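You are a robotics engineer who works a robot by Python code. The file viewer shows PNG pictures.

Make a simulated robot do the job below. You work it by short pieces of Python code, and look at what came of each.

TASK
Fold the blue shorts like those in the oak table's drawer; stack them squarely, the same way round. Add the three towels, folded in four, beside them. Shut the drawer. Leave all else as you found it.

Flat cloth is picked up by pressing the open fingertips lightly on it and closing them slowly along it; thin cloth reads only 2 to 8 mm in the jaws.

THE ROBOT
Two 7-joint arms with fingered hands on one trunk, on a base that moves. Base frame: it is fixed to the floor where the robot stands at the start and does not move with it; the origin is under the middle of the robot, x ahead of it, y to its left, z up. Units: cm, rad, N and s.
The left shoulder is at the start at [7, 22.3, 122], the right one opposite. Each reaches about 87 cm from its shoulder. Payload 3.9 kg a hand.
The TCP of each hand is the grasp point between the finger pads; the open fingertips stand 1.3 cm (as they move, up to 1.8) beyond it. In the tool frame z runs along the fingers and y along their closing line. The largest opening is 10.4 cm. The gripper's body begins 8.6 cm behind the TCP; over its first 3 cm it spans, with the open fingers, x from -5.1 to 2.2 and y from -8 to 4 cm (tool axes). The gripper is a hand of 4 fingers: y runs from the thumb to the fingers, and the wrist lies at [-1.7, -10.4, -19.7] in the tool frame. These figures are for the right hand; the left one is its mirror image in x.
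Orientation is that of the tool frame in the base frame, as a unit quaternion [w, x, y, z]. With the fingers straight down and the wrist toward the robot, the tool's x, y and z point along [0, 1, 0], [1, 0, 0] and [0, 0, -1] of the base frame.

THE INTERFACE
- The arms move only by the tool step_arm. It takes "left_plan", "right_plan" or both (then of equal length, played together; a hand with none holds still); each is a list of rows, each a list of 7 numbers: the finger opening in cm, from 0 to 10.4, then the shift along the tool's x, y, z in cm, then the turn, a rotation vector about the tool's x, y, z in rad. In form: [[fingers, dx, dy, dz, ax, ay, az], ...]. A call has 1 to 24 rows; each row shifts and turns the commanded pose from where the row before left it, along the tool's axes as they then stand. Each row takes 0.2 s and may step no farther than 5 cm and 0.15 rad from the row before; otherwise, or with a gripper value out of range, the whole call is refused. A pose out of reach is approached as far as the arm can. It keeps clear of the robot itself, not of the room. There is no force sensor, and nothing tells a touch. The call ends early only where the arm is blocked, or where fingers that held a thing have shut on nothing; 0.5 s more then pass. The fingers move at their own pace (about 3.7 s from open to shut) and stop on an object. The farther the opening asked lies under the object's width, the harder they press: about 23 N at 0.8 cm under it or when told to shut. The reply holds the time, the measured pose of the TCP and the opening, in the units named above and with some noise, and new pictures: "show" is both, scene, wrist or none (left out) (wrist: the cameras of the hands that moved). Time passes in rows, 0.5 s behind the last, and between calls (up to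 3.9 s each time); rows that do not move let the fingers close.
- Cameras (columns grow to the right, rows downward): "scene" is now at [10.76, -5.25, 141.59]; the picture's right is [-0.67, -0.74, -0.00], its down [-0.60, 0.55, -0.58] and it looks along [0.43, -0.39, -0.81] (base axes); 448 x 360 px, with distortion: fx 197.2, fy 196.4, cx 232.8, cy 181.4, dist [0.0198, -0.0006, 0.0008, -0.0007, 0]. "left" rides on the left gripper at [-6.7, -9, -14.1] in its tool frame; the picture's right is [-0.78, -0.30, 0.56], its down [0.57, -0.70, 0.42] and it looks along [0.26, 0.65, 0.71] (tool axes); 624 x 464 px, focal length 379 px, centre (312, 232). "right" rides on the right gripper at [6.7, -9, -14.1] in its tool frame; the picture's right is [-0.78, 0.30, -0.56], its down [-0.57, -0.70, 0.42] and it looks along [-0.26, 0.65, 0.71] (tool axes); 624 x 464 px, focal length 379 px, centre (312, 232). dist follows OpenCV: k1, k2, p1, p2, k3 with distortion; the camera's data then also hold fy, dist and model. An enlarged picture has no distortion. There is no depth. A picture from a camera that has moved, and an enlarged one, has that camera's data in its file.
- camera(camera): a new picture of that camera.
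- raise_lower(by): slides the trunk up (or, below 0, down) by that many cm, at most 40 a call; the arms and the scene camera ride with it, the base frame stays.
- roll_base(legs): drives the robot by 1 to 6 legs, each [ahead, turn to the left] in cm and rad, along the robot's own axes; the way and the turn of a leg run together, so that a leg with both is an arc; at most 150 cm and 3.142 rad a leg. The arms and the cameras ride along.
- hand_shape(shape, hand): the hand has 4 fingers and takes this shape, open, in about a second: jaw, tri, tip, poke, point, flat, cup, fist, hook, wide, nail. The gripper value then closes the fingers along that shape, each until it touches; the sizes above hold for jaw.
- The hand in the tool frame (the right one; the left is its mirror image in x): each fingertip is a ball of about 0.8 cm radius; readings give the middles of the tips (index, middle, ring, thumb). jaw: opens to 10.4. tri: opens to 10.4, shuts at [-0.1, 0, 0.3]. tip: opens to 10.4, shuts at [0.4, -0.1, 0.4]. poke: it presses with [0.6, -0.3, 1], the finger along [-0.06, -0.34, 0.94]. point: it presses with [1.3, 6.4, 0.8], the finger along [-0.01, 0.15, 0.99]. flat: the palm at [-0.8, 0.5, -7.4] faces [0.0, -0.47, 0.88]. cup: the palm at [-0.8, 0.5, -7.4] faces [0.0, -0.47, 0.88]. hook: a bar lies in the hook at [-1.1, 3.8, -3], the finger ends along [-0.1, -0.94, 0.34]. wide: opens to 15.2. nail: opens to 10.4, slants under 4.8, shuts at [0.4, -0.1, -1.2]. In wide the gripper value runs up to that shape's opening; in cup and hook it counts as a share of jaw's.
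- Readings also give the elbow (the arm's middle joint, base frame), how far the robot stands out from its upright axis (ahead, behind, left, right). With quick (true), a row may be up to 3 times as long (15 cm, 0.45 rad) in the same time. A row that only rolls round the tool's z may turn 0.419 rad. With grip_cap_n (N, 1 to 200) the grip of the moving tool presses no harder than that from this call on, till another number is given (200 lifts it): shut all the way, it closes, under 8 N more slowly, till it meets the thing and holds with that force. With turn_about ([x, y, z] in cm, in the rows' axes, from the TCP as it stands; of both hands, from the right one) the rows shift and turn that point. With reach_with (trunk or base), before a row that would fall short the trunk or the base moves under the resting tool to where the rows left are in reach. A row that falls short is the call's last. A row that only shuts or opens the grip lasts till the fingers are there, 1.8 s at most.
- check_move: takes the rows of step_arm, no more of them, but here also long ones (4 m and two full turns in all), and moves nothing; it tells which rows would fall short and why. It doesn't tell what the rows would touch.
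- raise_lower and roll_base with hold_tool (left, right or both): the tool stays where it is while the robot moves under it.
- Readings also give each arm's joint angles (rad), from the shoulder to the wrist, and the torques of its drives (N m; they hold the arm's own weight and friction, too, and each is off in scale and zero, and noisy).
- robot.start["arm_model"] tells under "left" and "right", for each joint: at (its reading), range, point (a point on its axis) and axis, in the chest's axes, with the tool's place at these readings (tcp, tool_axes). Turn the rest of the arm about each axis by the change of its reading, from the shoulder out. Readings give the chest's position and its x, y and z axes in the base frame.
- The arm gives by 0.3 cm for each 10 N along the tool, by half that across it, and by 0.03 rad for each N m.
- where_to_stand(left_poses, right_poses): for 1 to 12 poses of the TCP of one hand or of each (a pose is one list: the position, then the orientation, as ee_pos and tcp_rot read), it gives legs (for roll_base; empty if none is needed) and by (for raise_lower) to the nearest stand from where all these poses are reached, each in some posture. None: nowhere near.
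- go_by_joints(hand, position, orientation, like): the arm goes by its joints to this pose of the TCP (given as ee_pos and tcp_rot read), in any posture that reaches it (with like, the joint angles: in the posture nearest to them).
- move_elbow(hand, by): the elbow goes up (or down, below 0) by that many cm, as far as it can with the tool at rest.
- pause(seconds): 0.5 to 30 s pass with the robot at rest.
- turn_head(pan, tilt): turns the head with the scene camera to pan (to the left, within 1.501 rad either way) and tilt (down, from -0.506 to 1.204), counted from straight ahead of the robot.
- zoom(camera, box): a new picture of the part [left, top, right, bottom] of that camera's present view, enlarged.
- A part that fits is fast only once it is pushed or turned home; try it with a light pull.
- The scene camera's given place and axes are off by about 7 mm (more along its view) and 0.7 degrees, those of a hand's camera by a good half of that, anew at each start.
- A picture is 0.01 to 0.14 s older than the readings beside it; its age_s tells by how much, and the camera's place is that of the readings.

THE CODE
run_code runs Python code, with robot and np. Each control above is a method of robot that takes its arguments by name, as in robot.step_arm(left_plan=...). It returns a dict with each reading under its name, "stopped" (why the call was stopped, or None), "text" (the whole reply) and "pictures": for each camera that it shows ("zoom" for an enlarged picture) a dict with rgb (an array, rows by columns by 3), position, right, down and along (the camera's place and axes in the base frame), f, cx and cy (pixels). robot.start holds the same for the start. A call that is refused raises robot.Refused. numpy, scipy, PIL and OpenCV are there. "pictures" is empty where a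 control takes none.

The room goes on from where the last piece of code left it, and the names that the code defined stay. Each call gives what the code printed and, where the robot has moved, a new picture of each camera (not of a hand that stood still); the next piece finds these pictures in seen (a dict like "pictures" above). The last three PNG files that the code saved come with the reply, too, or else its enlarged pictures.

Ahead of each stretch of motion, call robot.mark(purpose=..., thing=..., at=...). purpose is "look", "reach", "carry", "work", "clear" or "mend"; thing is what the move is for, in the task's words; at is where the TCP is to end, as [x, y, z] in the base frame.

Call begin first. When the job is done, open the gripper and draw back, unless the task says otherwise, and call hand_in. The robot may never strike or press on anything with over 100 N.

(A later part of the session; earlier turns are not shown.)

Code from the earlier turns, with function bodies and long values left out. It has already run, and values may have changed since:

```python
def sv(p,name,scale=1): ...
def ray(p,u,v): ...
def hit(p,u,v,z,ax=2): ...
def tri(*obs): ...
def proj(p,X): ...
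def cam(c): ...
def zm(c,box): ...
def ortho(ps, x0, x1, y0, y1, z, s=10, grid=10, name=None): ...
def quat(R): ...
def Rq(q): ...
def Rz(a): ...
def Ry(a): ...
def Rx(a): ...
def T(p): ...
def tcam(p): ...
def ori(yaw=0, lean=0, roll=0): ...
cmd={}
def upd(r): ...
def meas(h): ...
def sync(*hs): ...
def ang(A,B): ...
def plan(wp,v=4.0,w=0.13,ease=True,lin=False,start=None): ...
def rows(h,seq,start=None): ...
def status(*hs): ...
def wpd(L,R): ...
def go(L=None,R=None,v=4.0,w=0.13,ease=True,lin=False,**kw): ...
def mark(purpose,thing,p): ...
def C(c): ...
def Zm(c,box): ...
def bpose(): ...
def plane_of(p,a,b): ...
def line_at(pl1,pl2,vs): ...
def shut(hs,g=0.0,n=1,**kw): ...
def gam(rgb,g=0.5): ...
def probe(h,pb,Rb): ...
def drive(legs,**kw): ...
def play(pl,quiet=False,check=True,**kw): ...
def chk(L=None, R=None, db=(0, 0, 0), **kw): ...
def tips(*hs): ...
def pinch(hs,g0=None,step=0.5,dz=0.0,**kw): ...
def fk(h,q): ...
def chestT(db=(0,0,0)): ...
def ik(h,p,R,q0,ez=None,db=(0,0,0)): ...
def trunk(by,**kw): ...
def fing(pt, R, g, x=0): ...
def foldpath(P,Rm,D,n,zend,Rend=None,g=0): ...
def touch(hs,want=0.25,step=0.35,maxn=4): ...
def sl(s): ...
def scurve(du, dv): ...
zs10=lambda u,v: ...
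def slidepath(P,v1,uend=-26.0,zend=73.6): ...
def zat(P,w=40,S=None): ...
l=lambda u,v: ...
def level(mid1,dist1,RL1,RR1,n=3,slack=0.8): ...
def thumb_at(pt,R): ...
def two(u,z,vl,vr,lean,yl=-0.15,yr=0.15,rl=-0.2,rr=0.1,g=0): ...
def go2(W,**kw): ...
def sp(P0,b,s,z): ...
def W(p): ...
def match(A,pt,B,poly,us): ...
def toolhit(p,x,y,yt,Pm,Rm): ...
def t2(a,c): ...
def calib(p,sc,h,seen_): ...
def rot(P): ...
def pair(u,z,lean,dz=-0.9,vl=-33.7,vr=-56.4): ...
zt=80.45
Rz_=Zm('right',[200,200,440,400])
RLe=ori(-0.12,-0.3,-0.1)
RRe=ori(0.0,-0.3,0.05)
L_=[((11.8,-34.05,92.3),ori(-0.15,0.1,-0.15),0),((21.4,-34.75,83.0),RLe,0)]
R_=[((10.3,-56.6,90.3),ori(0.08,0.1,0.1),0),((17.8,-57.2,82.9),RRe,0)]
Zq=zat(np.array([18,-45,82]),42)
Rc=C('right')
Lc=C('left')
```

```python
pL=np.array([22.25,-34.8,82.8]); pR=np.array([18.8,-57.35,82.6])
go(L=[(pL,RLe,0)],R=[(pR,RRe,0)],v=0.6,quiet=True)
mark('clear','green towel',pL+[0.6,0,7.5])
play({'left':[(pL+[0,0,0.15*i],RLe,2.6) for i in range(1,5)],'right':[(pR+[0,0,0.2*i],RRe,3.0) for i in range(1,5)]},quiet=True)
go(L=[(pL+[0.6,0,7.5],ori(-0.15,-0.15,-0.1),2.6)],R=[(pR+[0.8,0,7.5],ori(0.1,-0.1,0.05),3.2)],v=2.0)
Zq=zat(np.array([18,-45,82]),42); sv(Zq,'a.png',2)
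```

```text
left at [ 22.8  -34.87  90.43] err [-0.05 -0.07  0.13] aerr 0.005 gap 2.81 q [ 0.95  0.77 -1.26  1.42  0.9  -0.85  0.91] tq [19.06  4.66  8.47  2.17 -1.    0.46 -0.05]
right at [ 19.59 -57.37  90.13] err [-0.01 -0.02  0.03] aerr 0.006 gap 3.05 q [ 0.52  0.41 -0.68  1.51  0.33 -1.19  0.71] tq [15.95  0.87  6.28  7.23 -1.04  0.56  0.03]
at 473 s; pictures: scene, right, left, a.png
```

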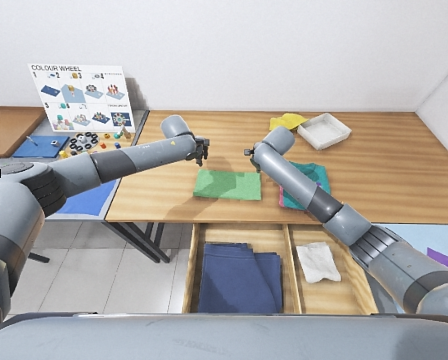

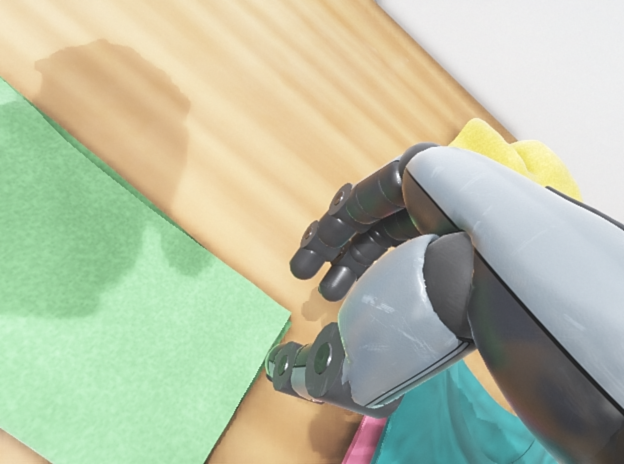

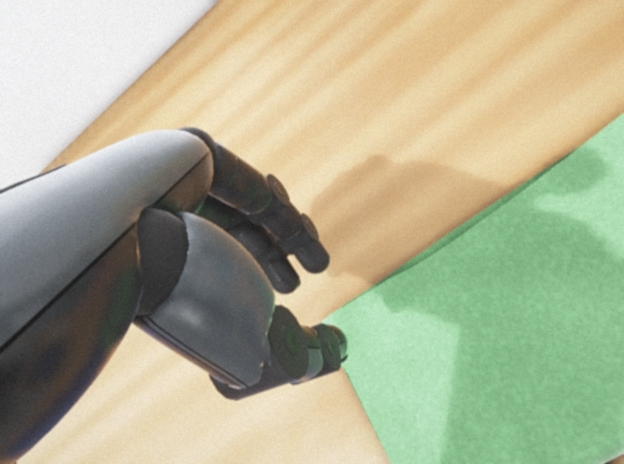

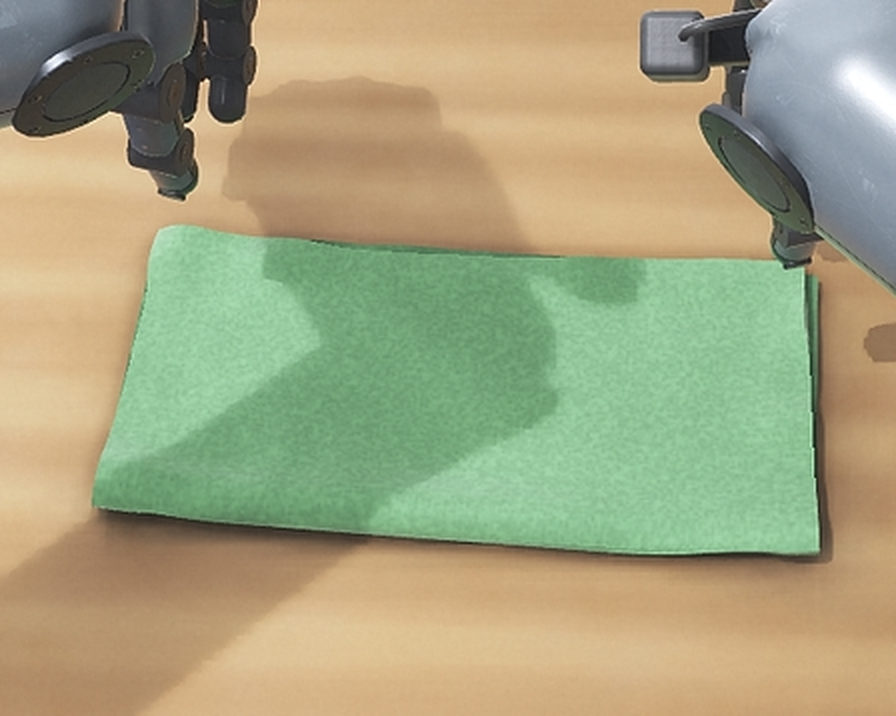

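```python
for n,(x,y,z) in dict(TL=(160,229,81.2),BR=(818,278,80.45),NL=(94,505,80.9),NR=(818,552,80.7),midR=(817,430,80.6),midL=(127,365,80.8)).items(): print(n,hit(Zq,x/2,y/2,z).round(1))
yaw=1.5; b=np.array([np.cos(yaw),np.sin(yaw),0]); Rp=ori(yaw,0.11,0); g=5.0
E=hit(Zq,817/2,440/2,80.6); print(E)
P=E+b*(g/2+0.85-1.35); P[2]=81.25; print(P)
L_=[((21,-21,97),ori(-0.2,0.1,-0.2),3.5),((15,-14,100),ori(-0.35,0.2,-0.3),3.5)]
R_=[((17.0,-57.3,87),ori(1.15,0.08,0),g),(P+[0,0,1.5],Rp,g)]
chk(L=L_+L_[-1:]*3,R=R_+[(P,Rp,g),(sp(P,b,11,91),Rp,0),(sp(P,b,22.5,83.6),ori(yaw,-0.2),0)])
```

```text
TL [ 25.6 -32.4  81.2]
BR [ 23.7 -60.1  80.4]
NL [ 12.1 -31.2  80.9]
NR [ 10.3 -59.1  80.7]
midR [ 15.9 -59.5  80.6]
midL [ 18.8 -31.7  80.8]
[ 15.46 -59.43  80.6 ]
[ 15.61 -57.44  81.25]
21 rows; ['right hand would fall short: row 21 (row 21: the arm is stretched; short by 1.7 cm and 0.035 rad; the last pose is in reach with the trunk moved by -10.0 cm; with reach_with the robot looks for a place from which the rows are in reach)']
at 473 s; pictures: scene
```

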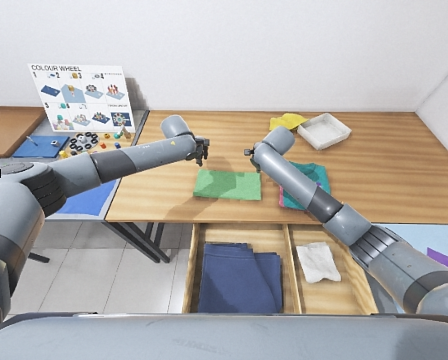

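```python
for dz in (-7.5,-9,-10.5):
    chk(R=[(P+[0,0,1.5],Rp,g),(P,Rp,g),(sp(P,b,11,91),Rp,0),(sp(P,b,22.8,83.6),ori(yaw,-0.2),0)],db=(0,0,dz))
```

```text
21 rows; ['right hand would fall short: row 21 (row 21: the arm would meet the other arm; short by 0.4 cm and 0.0 rad; the last pose is in reach with the trunk moved by -25.0 cm; with reach_with the robot looks for a place from which the rows are in reach)']
21 rows; ['every row is in reach']
21 rows; ['right hand would fall short: row 20, 21 (row 20: the arm would meet the other arm; short by 3.9 cm and 0.07 rad; the last pose is in reach with the trunk moved by -25.0 cm; with reach_with the robot looks for a place from which the rows are in reach)']
at 473 s; pictures: scene
```

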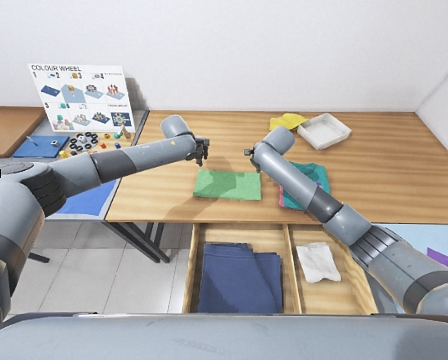

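```python
mark('reach','green towel edge',P)
L_=[((20,-23,98),ori(-0.2,0.1,-0.2),3.5),((15,-13,105),ori(-0.35,0.2,-0.3),3.5)]
R_=[((17.6,-57.4,91.2),ori(0.8,0.0,0),g),(P+[0,0,10.7],Rp,g)]
go(L=L_,R=R_,w=0.14,quiet=True)
trunk(-9); status()
Zq=zat(np.array([16,-57,82]),22); sv(Zq,'a.png',2)
```

```text
trunk [5.44, -27.99, 121.92] None
left at [ 14.88 -13.1   96.11] err [0. 0. 0.] aerr 0.000 gap 3.59 q [ 0.71  1.64 -0.96  1.82  2.17 -0.45 -0.31] tq [11.99 10.16  8.84 -0.89 -0.53  0.81 -0.04]
right at [ 15.65 -57.41  83.16] err [0. 0. 0.] aerr 0.000 gap 4.94 q [ 0.67  0.66 -0.68  1.45  1.53 -1.14 -0.99] tq [16.72  3.93  7.38  4.72 -0.06  0.64  0.04]
at 477 s; pictures: scene, right, left, a.png
```

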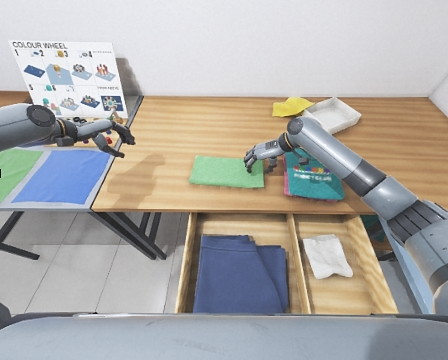

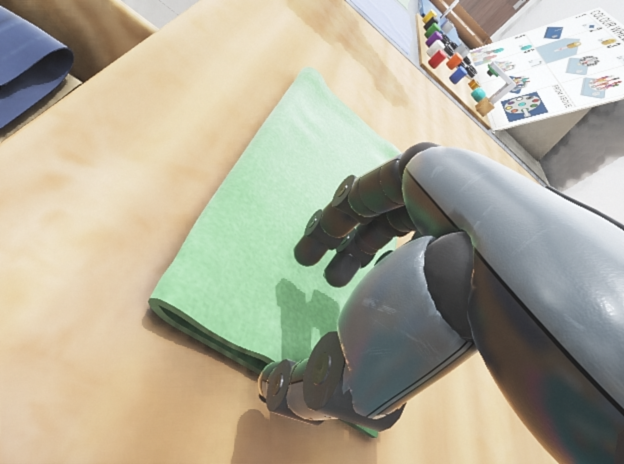

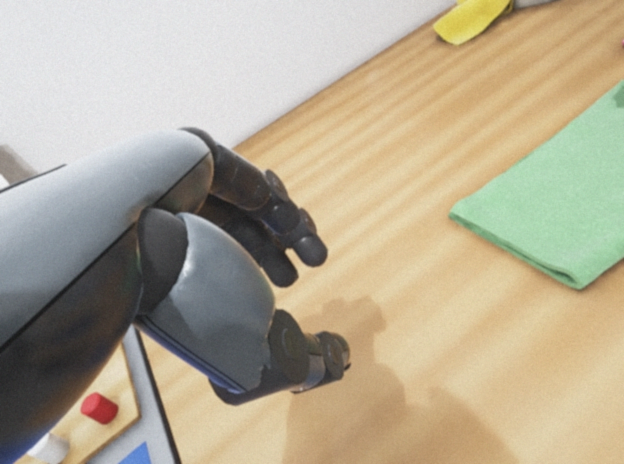

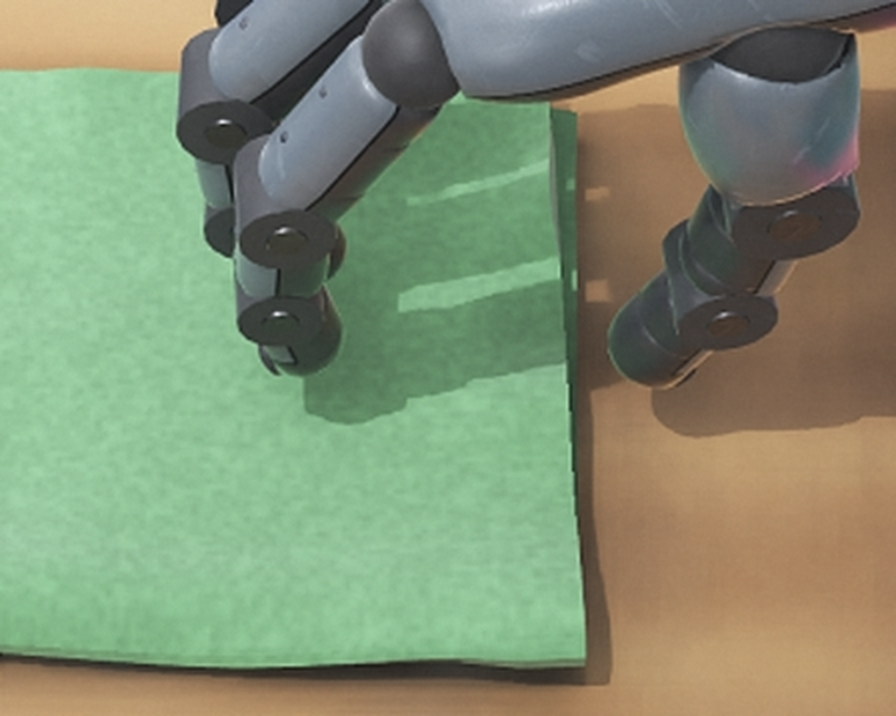

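```python
P=P+b*0.3
go(R=[(P,Rp,g)],v=1.2,quiet=True); touch('right',maxn=2)
pinch('right',grip_cap_n=9)
Zq=zat(np.array([18,-46,82]),42); sv(Zq,'a.png',2)
```

```text
right at [ 15.56 -57.12  81.46] err [-0.07  0.02  0.21] aerr 0.005 gap 4.94 q [ 0.66  0.63 -0.69  1.4   1.52 -1.13 -1.03] tq [15.16  3.49  6.29  3.79 -0.32  0.39  0.02]
right tips z [81.43 81.42 81.87 80.76] tool [[1.0, 3.14, 0.38], [-1.07, 3.28, 0.41], [-3.19, 3.31, -0.03], [-0.01, -3.4, 0.32]]
right at [ 15.58 -57.08  81.27] err [-0.05  0.05  0.02] aerr 0.008 gap 1.67 q [ 0.66  0.63 -0.69  1.4   1.53 -1.13 -1.04] tq [15.36  5.33  6.74  4.09 -0.47  0.18 -0.01]
at 481 s; pictures: scene, right, a.png
```

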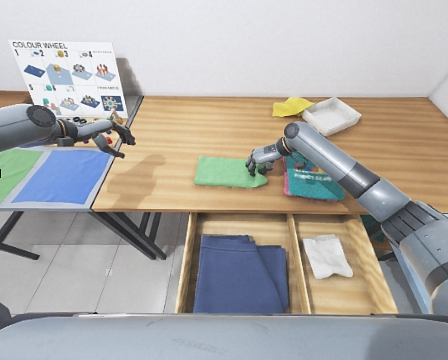

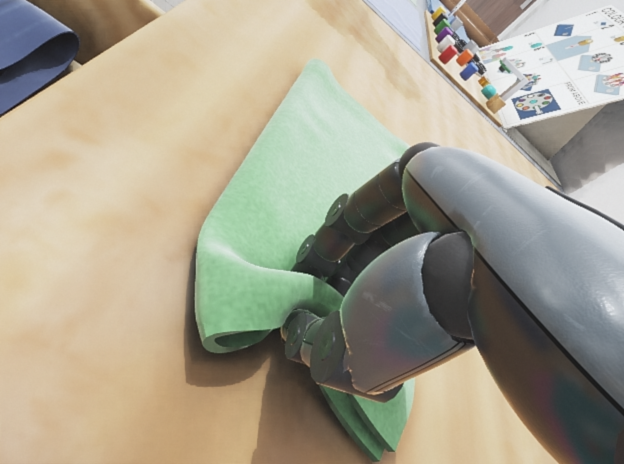

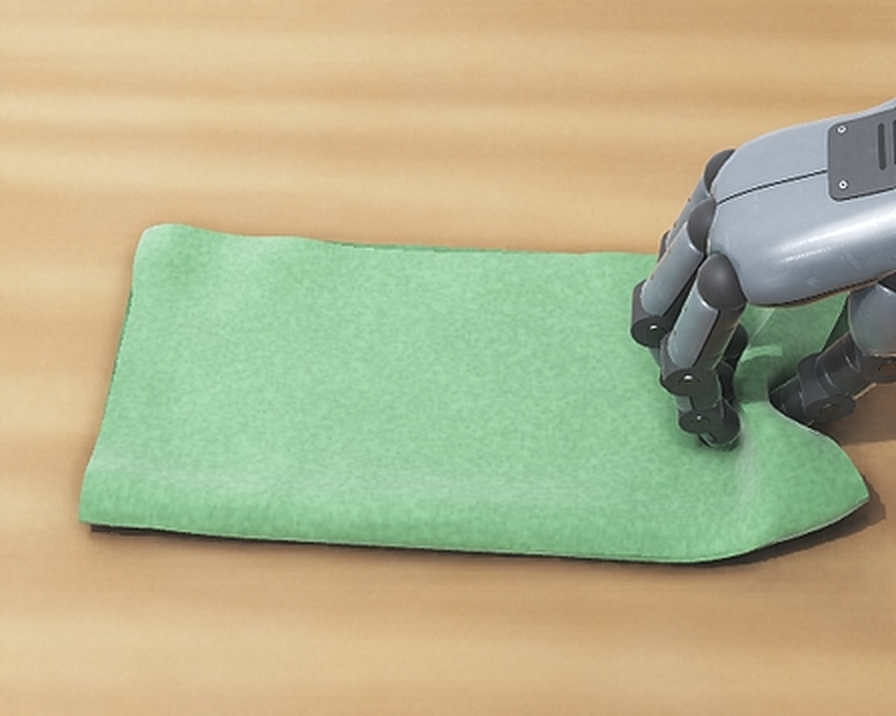

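```python
for n,(x,y,z) in dict(TL=(143,228,81.2),NL=(80,521,80.9),midL=(113,375,80.8),near=(600,558,80.7)).items(): print(n,hit(Zq,x/2,y/2,z).round(1))
Lm=hit(Zq,113/2,375/2,80.8); P0=cmd['right'][0].copy(); Dl=(Lm-P0)[:2]@b[:2]; print(Dl)
D=Dl-6.0
WP=[(sp(P0,b,1.3,84.5),ori(yaw,0.15),0),(sp(P0,b,5.3,88.5),ori(yaw,0.1),0),(sp(P0,b,10.3,90.4),ori(yaw,0),0),(sp(P0,b,D-3.3,87.5),ori(yaw,-0.15),0),(sp(P0,b,D,84.3),ori(yaw,-0.25),0)]
mark('work','green towel',WP[-1][0])
go(R=WP,v=1.9,w=0.09)
Zq=zat(np.array([18,-41,82]),32); sv(Zq,'a.png',2)
```

```text
TL [ 25.2 -33.8  81.2]
NL [ 11.6 -33.   80.9]
midL [ 18.2 -33.4  80.8]
near [ 10.3 -51.2  80.7]
23.89609589288019
right at [ 16.74 -39.24  84.22] err [-0.16  0.05 -0.08] aerr 0.006 gap 1.19 q [ 1.08  0.18 -1.01  1.04  1.22 -1.21 -0.59] tq [19.06  1.01  6.48  4.68 -0.53  0.52  0.09]
at 484 s; pictures: scene, right, a.png
```

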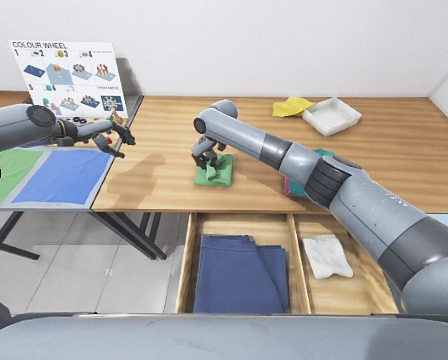

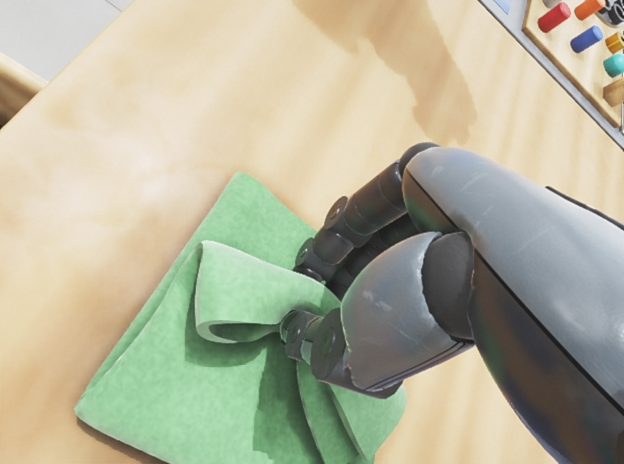

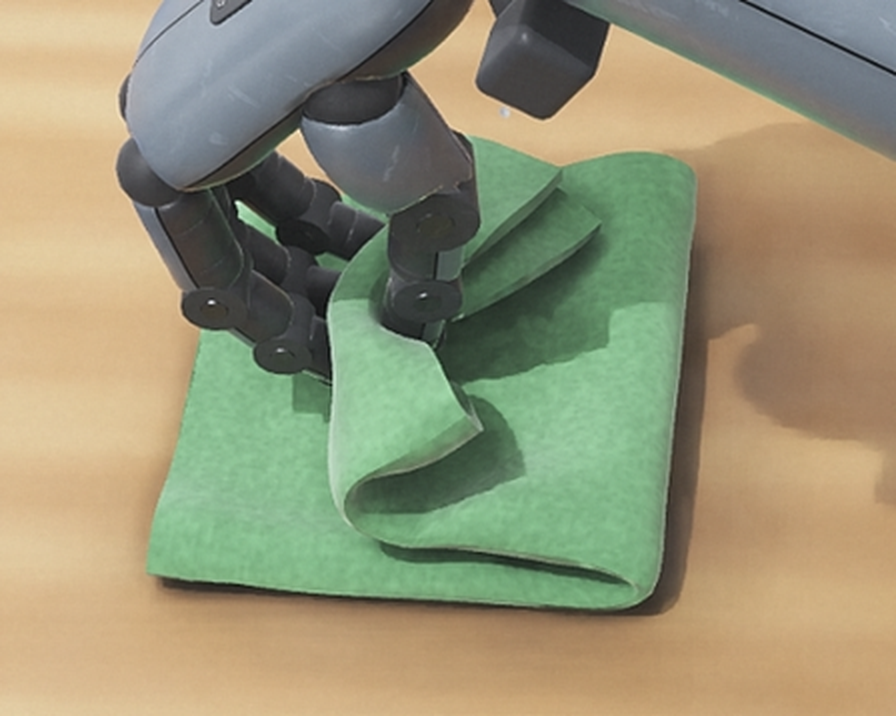

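```python
Rc=C('right')
for n,(x,y,z) in dict(NL=(148,572,80.8),L2=(200,345,80.9),NR=(652,595,81),R1=(668,480,81.3),R2=(684,340,81.3),R3=(697,185,81.3),nearmid=(400,597,80.8)).items(): print(n,hit(Zq,x/2,y/2,z).round(1))
print(tri((Zq,481/2,428/2),(Rc,203,335)))
ortho([Zq],5,32,-54,-26,81.2,s=26,grid=5,name='a.png')
```

```text
NL [ 11.6 -33.   80.8]
L2 [ 19.4 -33.5  80.9]
NR [ 10.9 -46.5  81. ]
R1 [ 14.4 -46.9  81.3]
R2 [ 19.4 -47.3  81.3]
R3 [ 25.3 -47.6  81.3]
nearmid [ 10.9 -39.8  80.8]
(array([ 12.44, -42.4 ,  86.11]), [0.19, 0.19])
at 484 s; pictures: a.png
```

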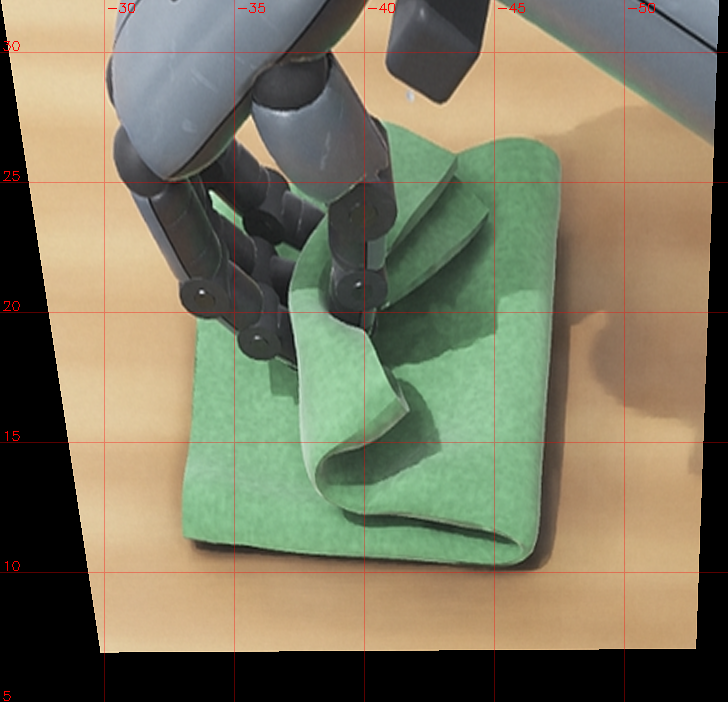

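```python
D2=D+0.8
go(R=[(sp(P0,b,D2,83.9),ori(yaw,-0.22),0)],v=0.6,quiet=True)
mark('clear','green towel',sp(P0,b,D2+0.5,92))
play({'right':[(sp(P0,b,D2+0.05*i,83.9+0.15*i),ori(yaw,-0.22+0.025*i),5.0) for i in range(1,7)]},quiet=True)
go(R=[(sp(P0,b,D2+0.3,88),ori(yaw,0.0),5),(sp(P0,b,D2-0.7,92.5),ori(yaw,0.1),5)],v=2.0)
Zq=zat(np.array([18,-40,82]),32); sv(Zq,'a.png',2)
```

```text
right at [ 16.74 -39.07  92.43] err [-0.16  0.12 -0.07] aerr 0.010 gap 4.86 q [ 0.96  0.37 -0.81  1.37  1.36 -1.14 -0.63] tq [19.17  1.48  7.8   4.69 -0.27  0.64  0.03]
at 488 s; pictures: scene, right, a.png
```

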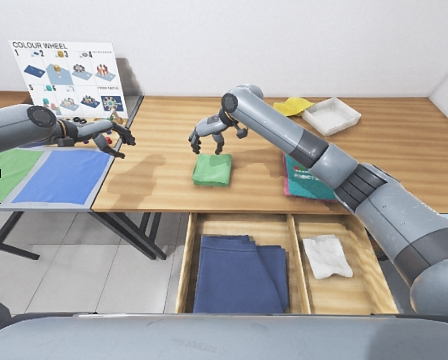

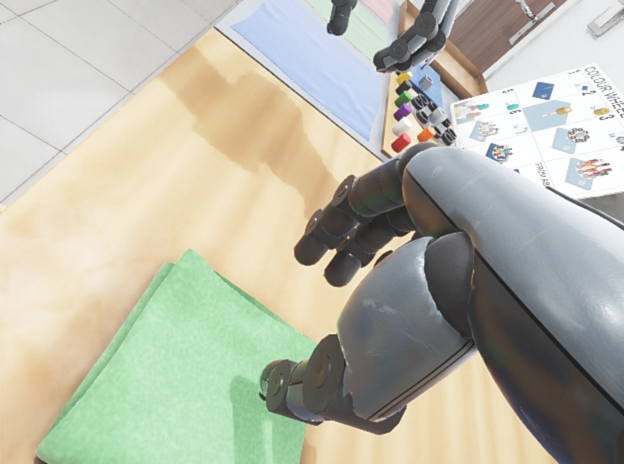

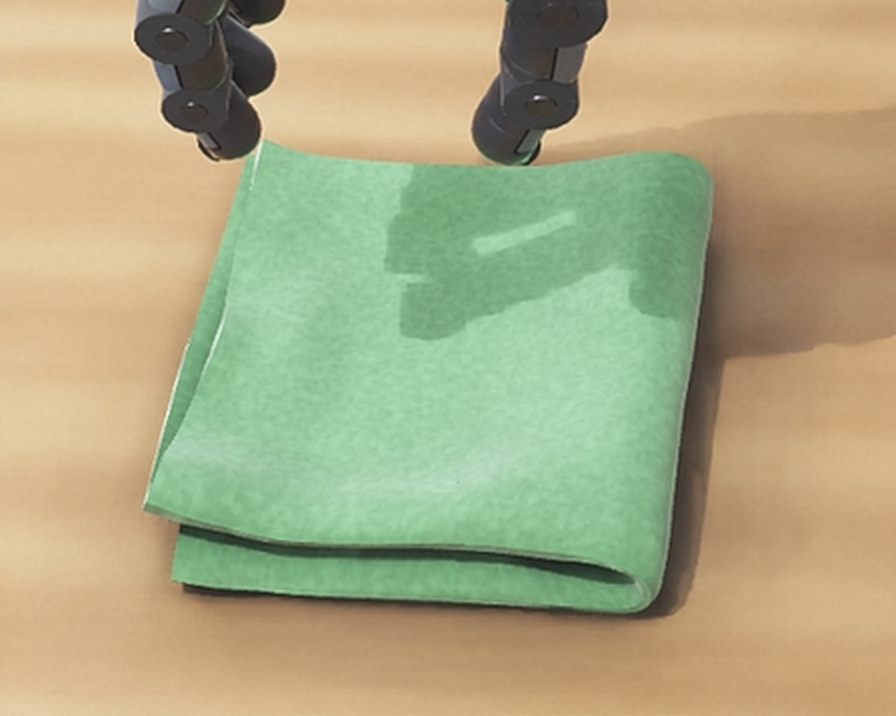

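```python
for n,(x,y,z) in dict(NR=(655,598,81),R1=(674,480,81.3),R2=(694,340,81.3),R3=(712,190,81.3),FL=(262,140,82.3),NL=(172,580,80.8)).items(): print(n,hit(Zq,x/2,y/2,z).round(1))
yaw=1.49; b=np.array([np.cos(yaw),np.sin(yaw),0]); Rp=ori(yaw,0.2,0); g=5.0
E=hit(Zq,685/2,402/2,81.3); print(E)
P=E+b*((g/2+0.85)*np.cos(0.2)-1.2-0.07); P[2]=81.6; print(P)
mark('reach','green towel',P)
go(R=[(P+[0,1.0,6.0],ori(yaw,0.17),g),(P+[0,0,1.7],Rp,g)],v=3.0)
Zq=zat(np.array([17,-44,82]),24); sv(Zq,'a.png',2)
```

```text
NR [ 10.8 -45.8  81. ]
R1 [ 14.5 -46.3  81.3]
R2 [ 19.4 -46.7  81.3]
R3 [ 25.1 -47.2  81.3]
FL [ 26.1 -34.   82.3]
NL [ 11.5 -32.9  80.8]
[ 17.2  -46.52  81.3 ]
[ 17.36 -44.51  81.6 ]
right at [ 17.21 -44.5   83.17] err [-0.15  0.01 -0.13] aerr 0.011 gap 4.86 q [ 0.79  0.39 -0.75  1.26  1.45 -1.04 -0.94] tq [17.97  2.08  6.88  5.6  -0.14  0.69  0.09]
at 490 s; pictures: scene, right, a.png
```

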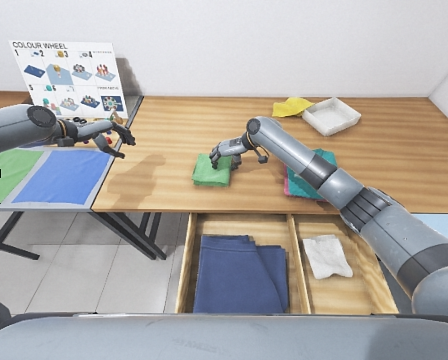

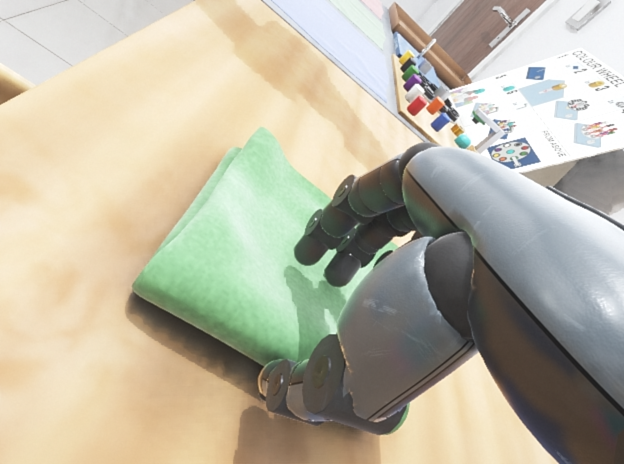

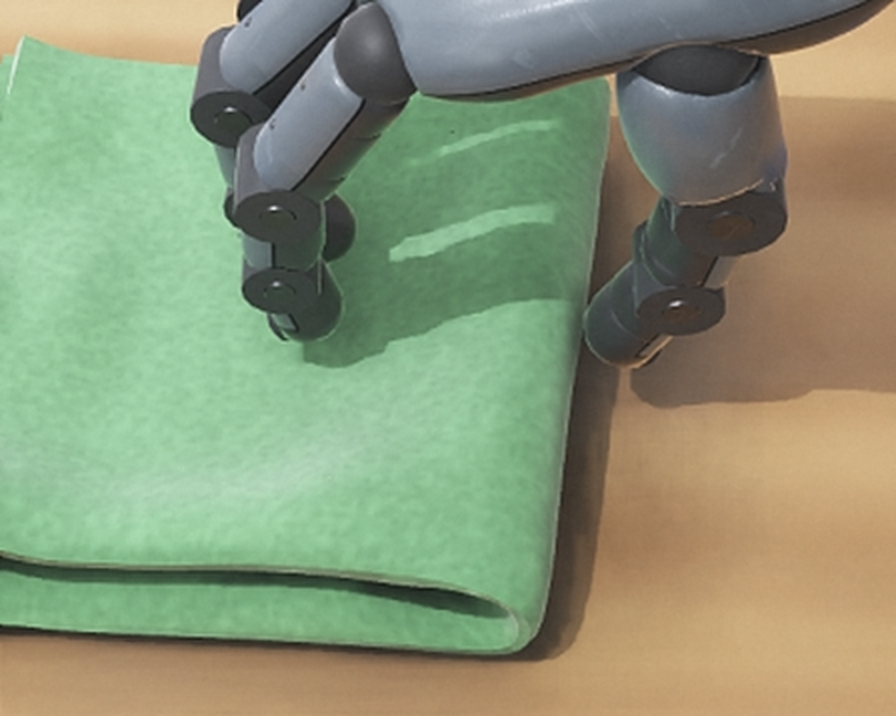

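```python
P[2]=81.55
go(R=[(P,Rp,g)],v=1.2,quiet=True); touch('right',maxn=1)
pinch('right',grip_cap_n=9)
Zq=zat(np.array([17,-42,82]),28); sv(Zq,'a.png',2)
Zw=zat(np.array([-10,-81,68]),30); sv(Zw,'b.png',2)
```

```text
right at [ 17.28 -44.42  81.73] err [-0.08  0.09  0.53] aerr 0.008 gap 4.97 q [ 0.79  0.36 -0.75  1.2   1.46 -1.03 -0.98] tq [12.81  1.12  3.7   2.63 -0.5   0.22 -0.19]
right tips z [81.94 82.01 82.25 80.81] tool [[1.03, 3.28, 0.44], [-1.1, 3.3, 0.38], [-3.21, 3.22, 0.12], [0.04, -3.31, 0.28]]
right at [ 17.25 -44.22  81.51] err [-0.11  0.29  0.31] aerr 0.013 gap 2.35 q [ 0.78  0.36 -0.74  1.2   1.47 -1.02 -1.  ] tq [14.7   3.03  4.45  2.77 -0.93 -0.13 -0.05]
at 494 s; pictures: scene, right, a.png, b.png
```

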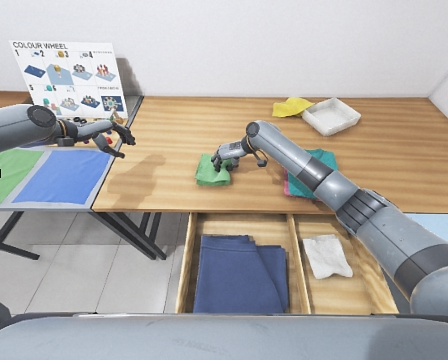

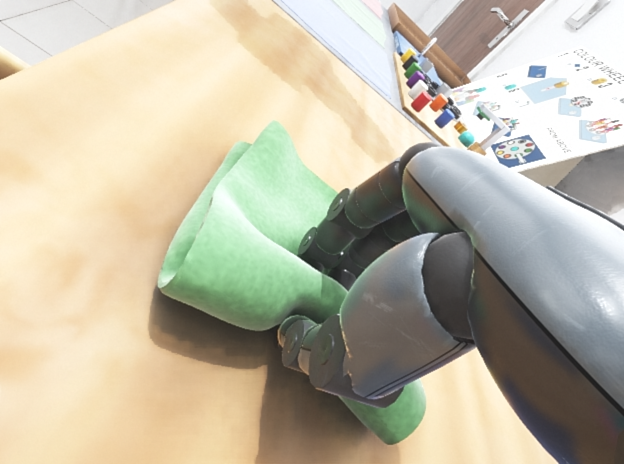

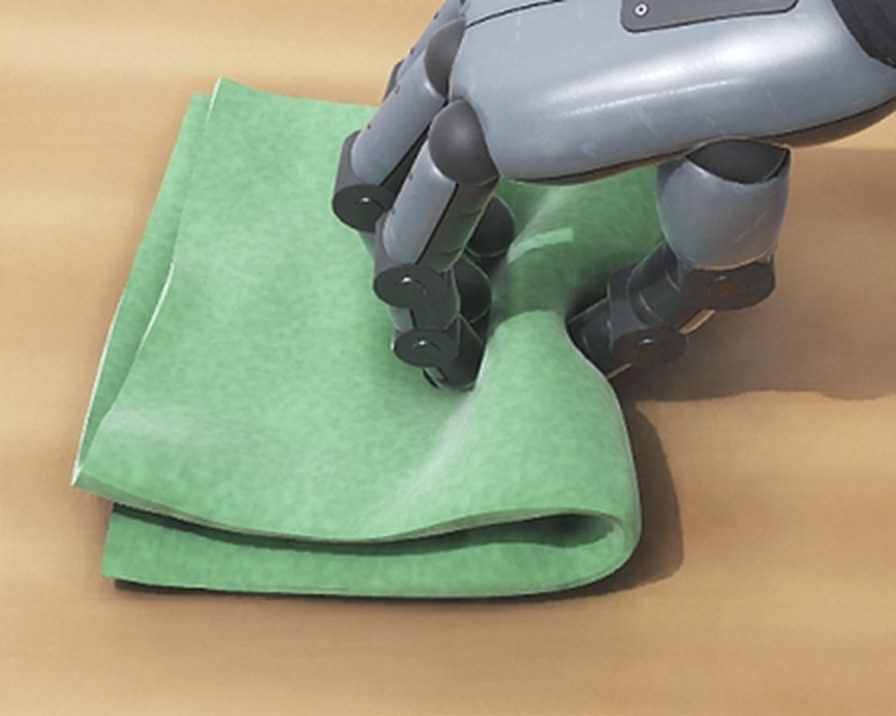

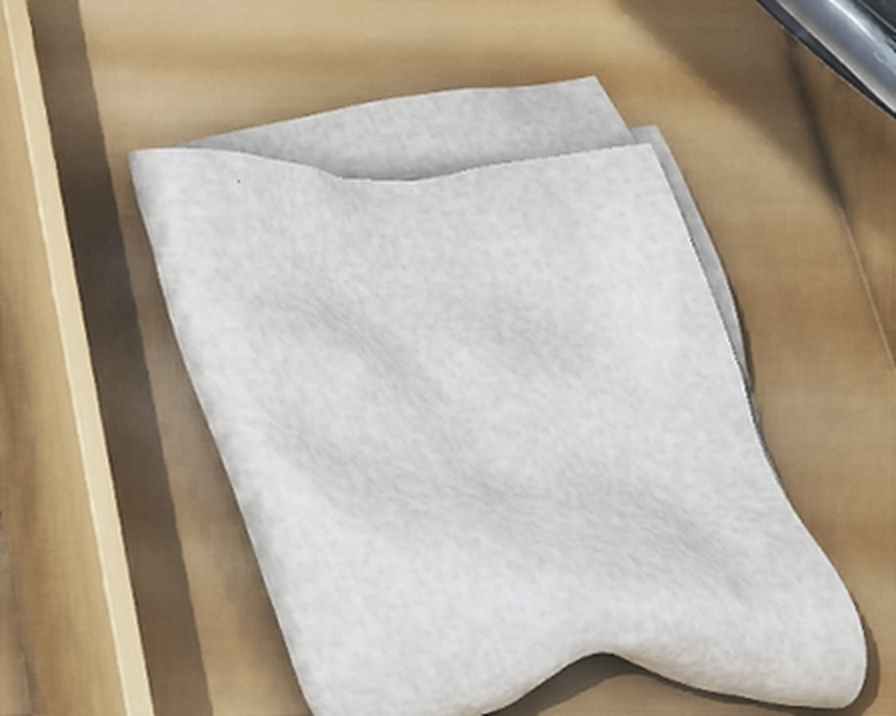

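```python
mark('carry','green towel',[-14.5,-81.5,72])
trunk(10); status('right')
WP=[((13,-49,97.5),ori(1.2,0.12),0),((3,-65,98.5),ori(0.6,0.12),0),((-4.5,-81,90),ori(0.08,0.3),0)]
go(R=WP,v=3.4,w=0.12)
Zq=zat(np.array([-6,-80,80]),40); sv(Zq,'a.png',2)
```

```text
trunk [5.57, -27.96, 131.92] None
right at [ 17.24 -44.38  91.01] err [0. 0. 0.] aerr 0.000 gap 1.89 q [ 0.79  0.37 -0.77  1.19  1.48 -1.01 -0.99] tq [18.72  1.97  6.71  5.87 -0.05  0.48  0.11]
right at [ -4.6  -81.03  90.07] err [-0.1  -0.03  0.07] aerr 0.008 gap 1.57 q [-0.75  0.61 -0.12  2.23  0.12 -0.43  0.38] tq [ 0.48  3.36  4.59  7.5  -1.    0.97  0.02]
at 500 s; pictures: scene, right, left, a.png
```

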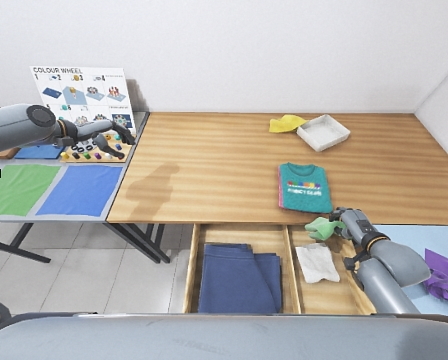

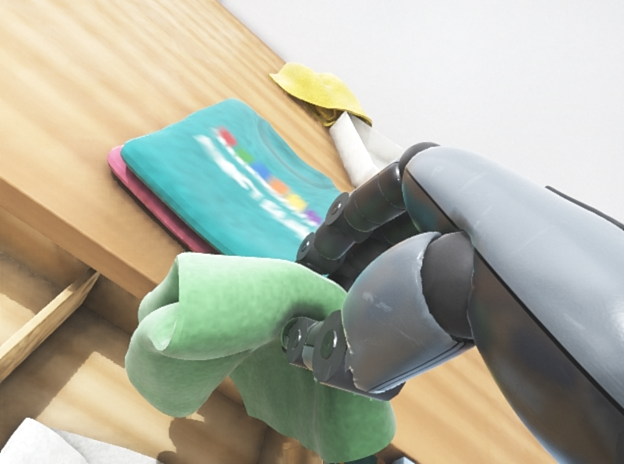

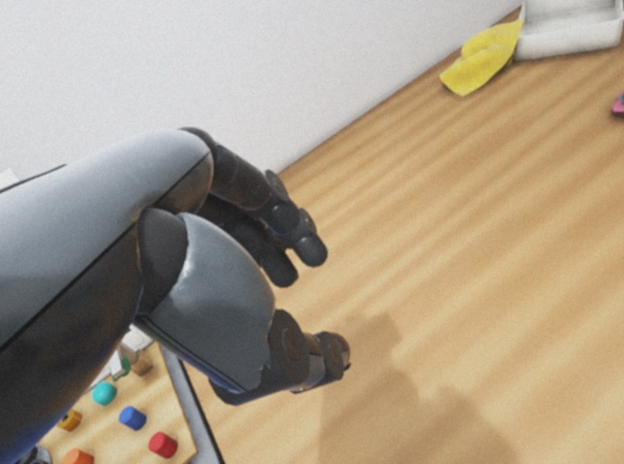

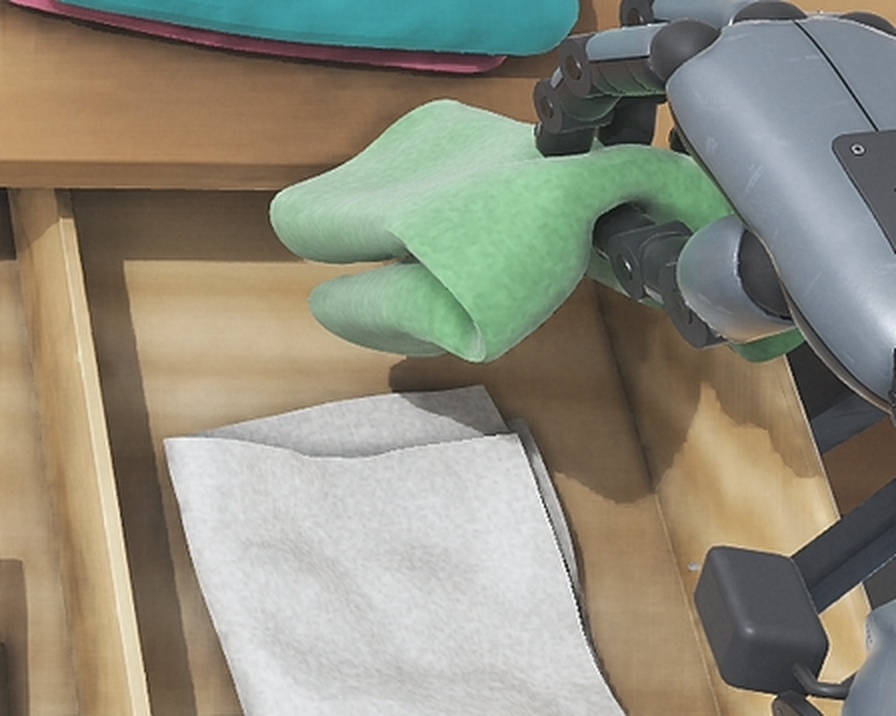

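```python
yw=0.08
WP=[((-5.0,-80.9,83),ori(yw,0.5),0),((-7.4,-81.0,78.8),ori(yw,0.55),0),((-11.5,-81.2,75.0),ori(yw,0.5),0),((-14.2,-81.3,72.0),ori(yw,0.35),0)]
go(R=WP,v=2.0,w=0.1)
Zq=zat(np.array([-10,-81,69]),32); sv(Zq,'a.png',2)
```

```text
right at [-14.22 -81.36  71.98] err [-0.02 -0.06 -0.02] aerr 0.002 gap 1.49 q [-0.75  0.37 -0.22  1.63  0.06  0.16  0.18] tq [-3.34  3.3   3.26  6.02 -0.61  0.94  0.05]
at 503 s; pictures: scene, right, a.png
```

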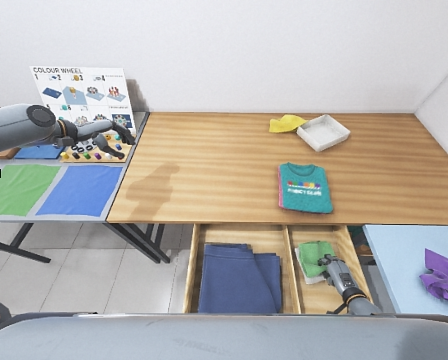

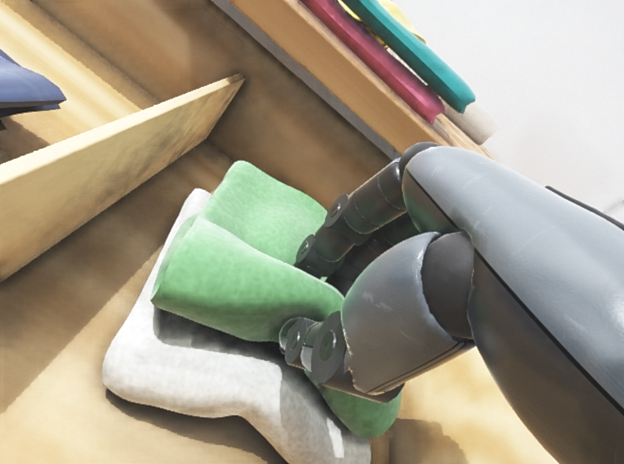

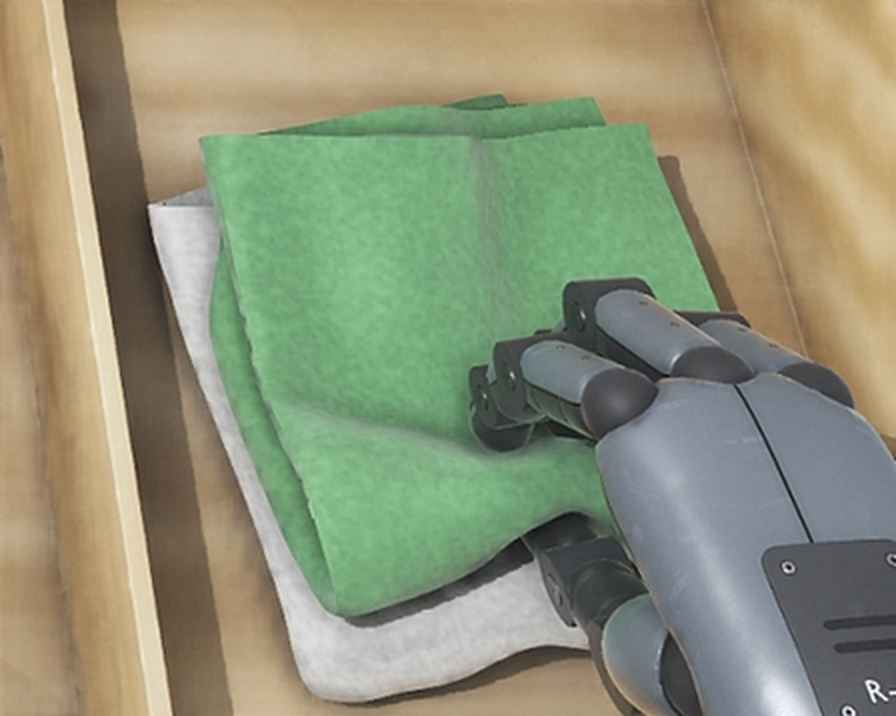

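```python
Rr=ori(yw,0.28)
go(R=[((-14.8,-81.3,71.4),Rr,0)],v=1.0,quiet=True)
mark('clear','green towel',[-19,-81.5,82])
play({'right':[(np.array([-14.8-0.1*i,-81.3,71.4+0.14*i]),Rr,5.0) for i in range(1,7)]},quiet=True)
go(R=[((-17.2,-81.4,75),Rr,5),((-19,-81.5,82),ori(0,0.35),5)],v=2.5)
Zq=zat(np.array([-10,-81,69]),32); sv(Zq,'a.png',2)
```

```text
right at [-19.03 -81.6   82.02] err [-0.03 -0.1   0.02] aerr 0.005 gap 4.94 q [-1.09  0.36 -0.14  2.05  0.    0.06  0.23] tq [-5.39  3.01  2.78  6.15 -0.58  1.15  0.04]
at 507 s; pictures: scene, right, a.png
```

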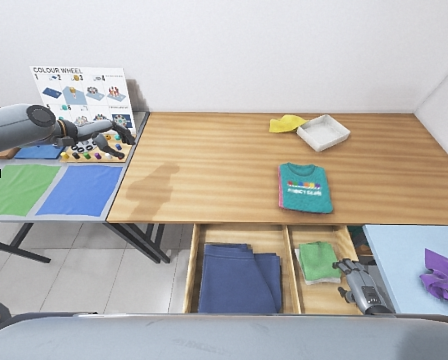

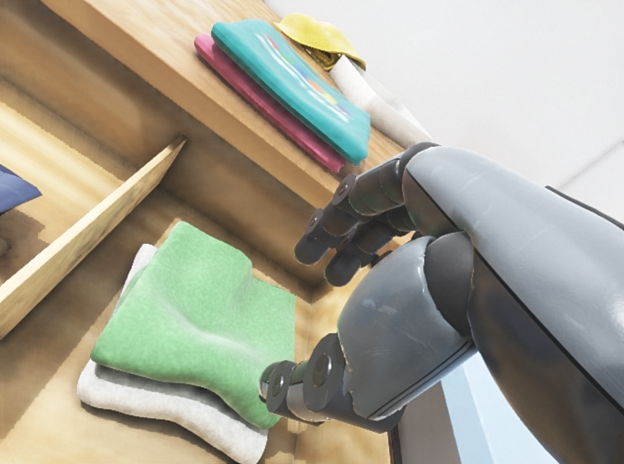

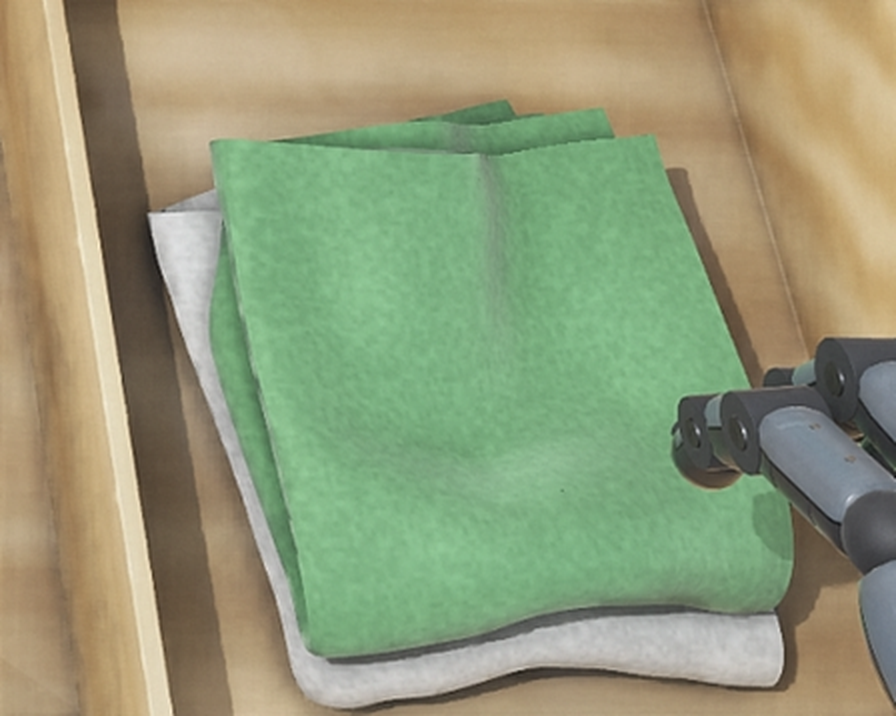

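```python
Rc=C('right'); Rz_=Zm('right',[160,200,320,340]); sv(Rz_,'b.png',1.5)
Z2=zat(np.array([-4,-84,70]),14); sv(Z2,'a.png',2)
for n,(x,y,z) in dict(A=(653,135,70),B=(603,108,69.5),Cc=(507,100,69),ridge=(483,153,71),FL=(211,140,72)).items(): print(n,hit(Zq,x/2,y/2,z).round(1))
print(tri((Zq,211/2,140/2),(Rc,179,221)),tri((Zq,483/2,153/2),(Rc,251,264)),tri((Zq,653/2,135/2),(Rc,294,296)))
```

```text
A [ -3.6 -88.1  70. ]
B [ -2.7 -87.1  69.5]
Cc [ -2.3 -84.5  69. ]
ridge [ -4.5 -82.5  71. ]
FL [ -4.5 -74.4  72. ]
(array([ -4.34, -74.35,  70.84]), [0.41, 0.41]) (array([ -4.88, -81.68,  71.73]), [0.48, 0.48]) (array([ -3.89, -87.27,  70.61]), [0.45, 0.45])
at 507 s; pictures: b.png, a.png
```

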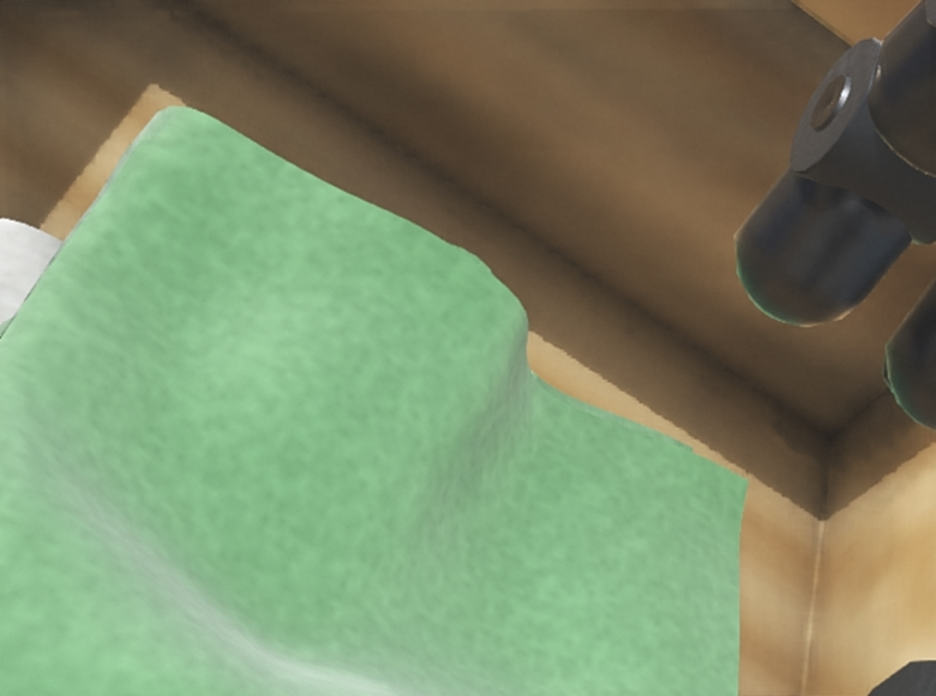

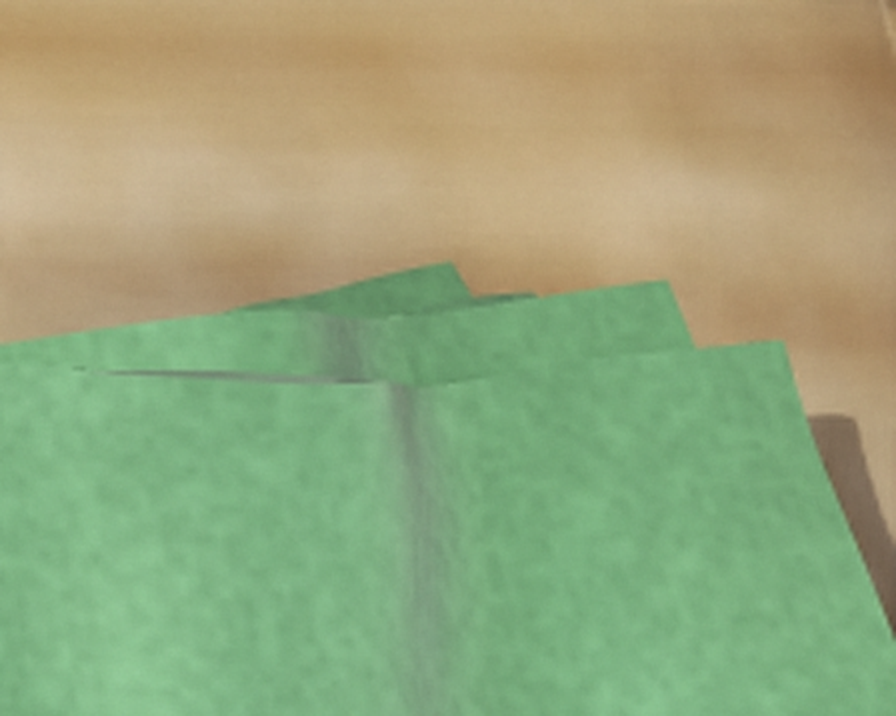

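```python
Rq_=ori(0.05,0.15)
mark('work','green towel',[-6,-79.6,71.1])
go(R=[((-10,-81.5,78.5),ori(0.03,0.25),0),((-6.2,-81.3,74.5),Rq_,0),((-6.0,-81.0,73.0),Rq_,0),((-5.8,-79.6,71.2),Rq_,0)],v=[2.5,2.0,1.0,0.8],grip_cap_n=9)
mark('clear','green towel',[-17,-80,84])
go(R=[((-6.0,-79.6,74.5),Rq_,0),((-17,-79,83),ori(0,0.4),0)],v=[1.8,3.5],quiet=True)
Zq=zat(np.array([-10,-81,69]),32); sv(Zq,'a.png',2)
Z2=zat(np.array([-4,-84,70]),14); sv(Z2,'b.png',2)
```

```text
right at [ -5.8  -79.65  71.26] err [-0.   -0.05  0.06] aerr 0.004 gap 0.0 q [-0.51  0.36 -0.25  1.64  0.05 -0.27  0.26] tq [ 1.15  2.99  2.6   6.67 -0.73  0.71  0.07]
at 514 s; pictures: scene, right, a.png, b.png
```

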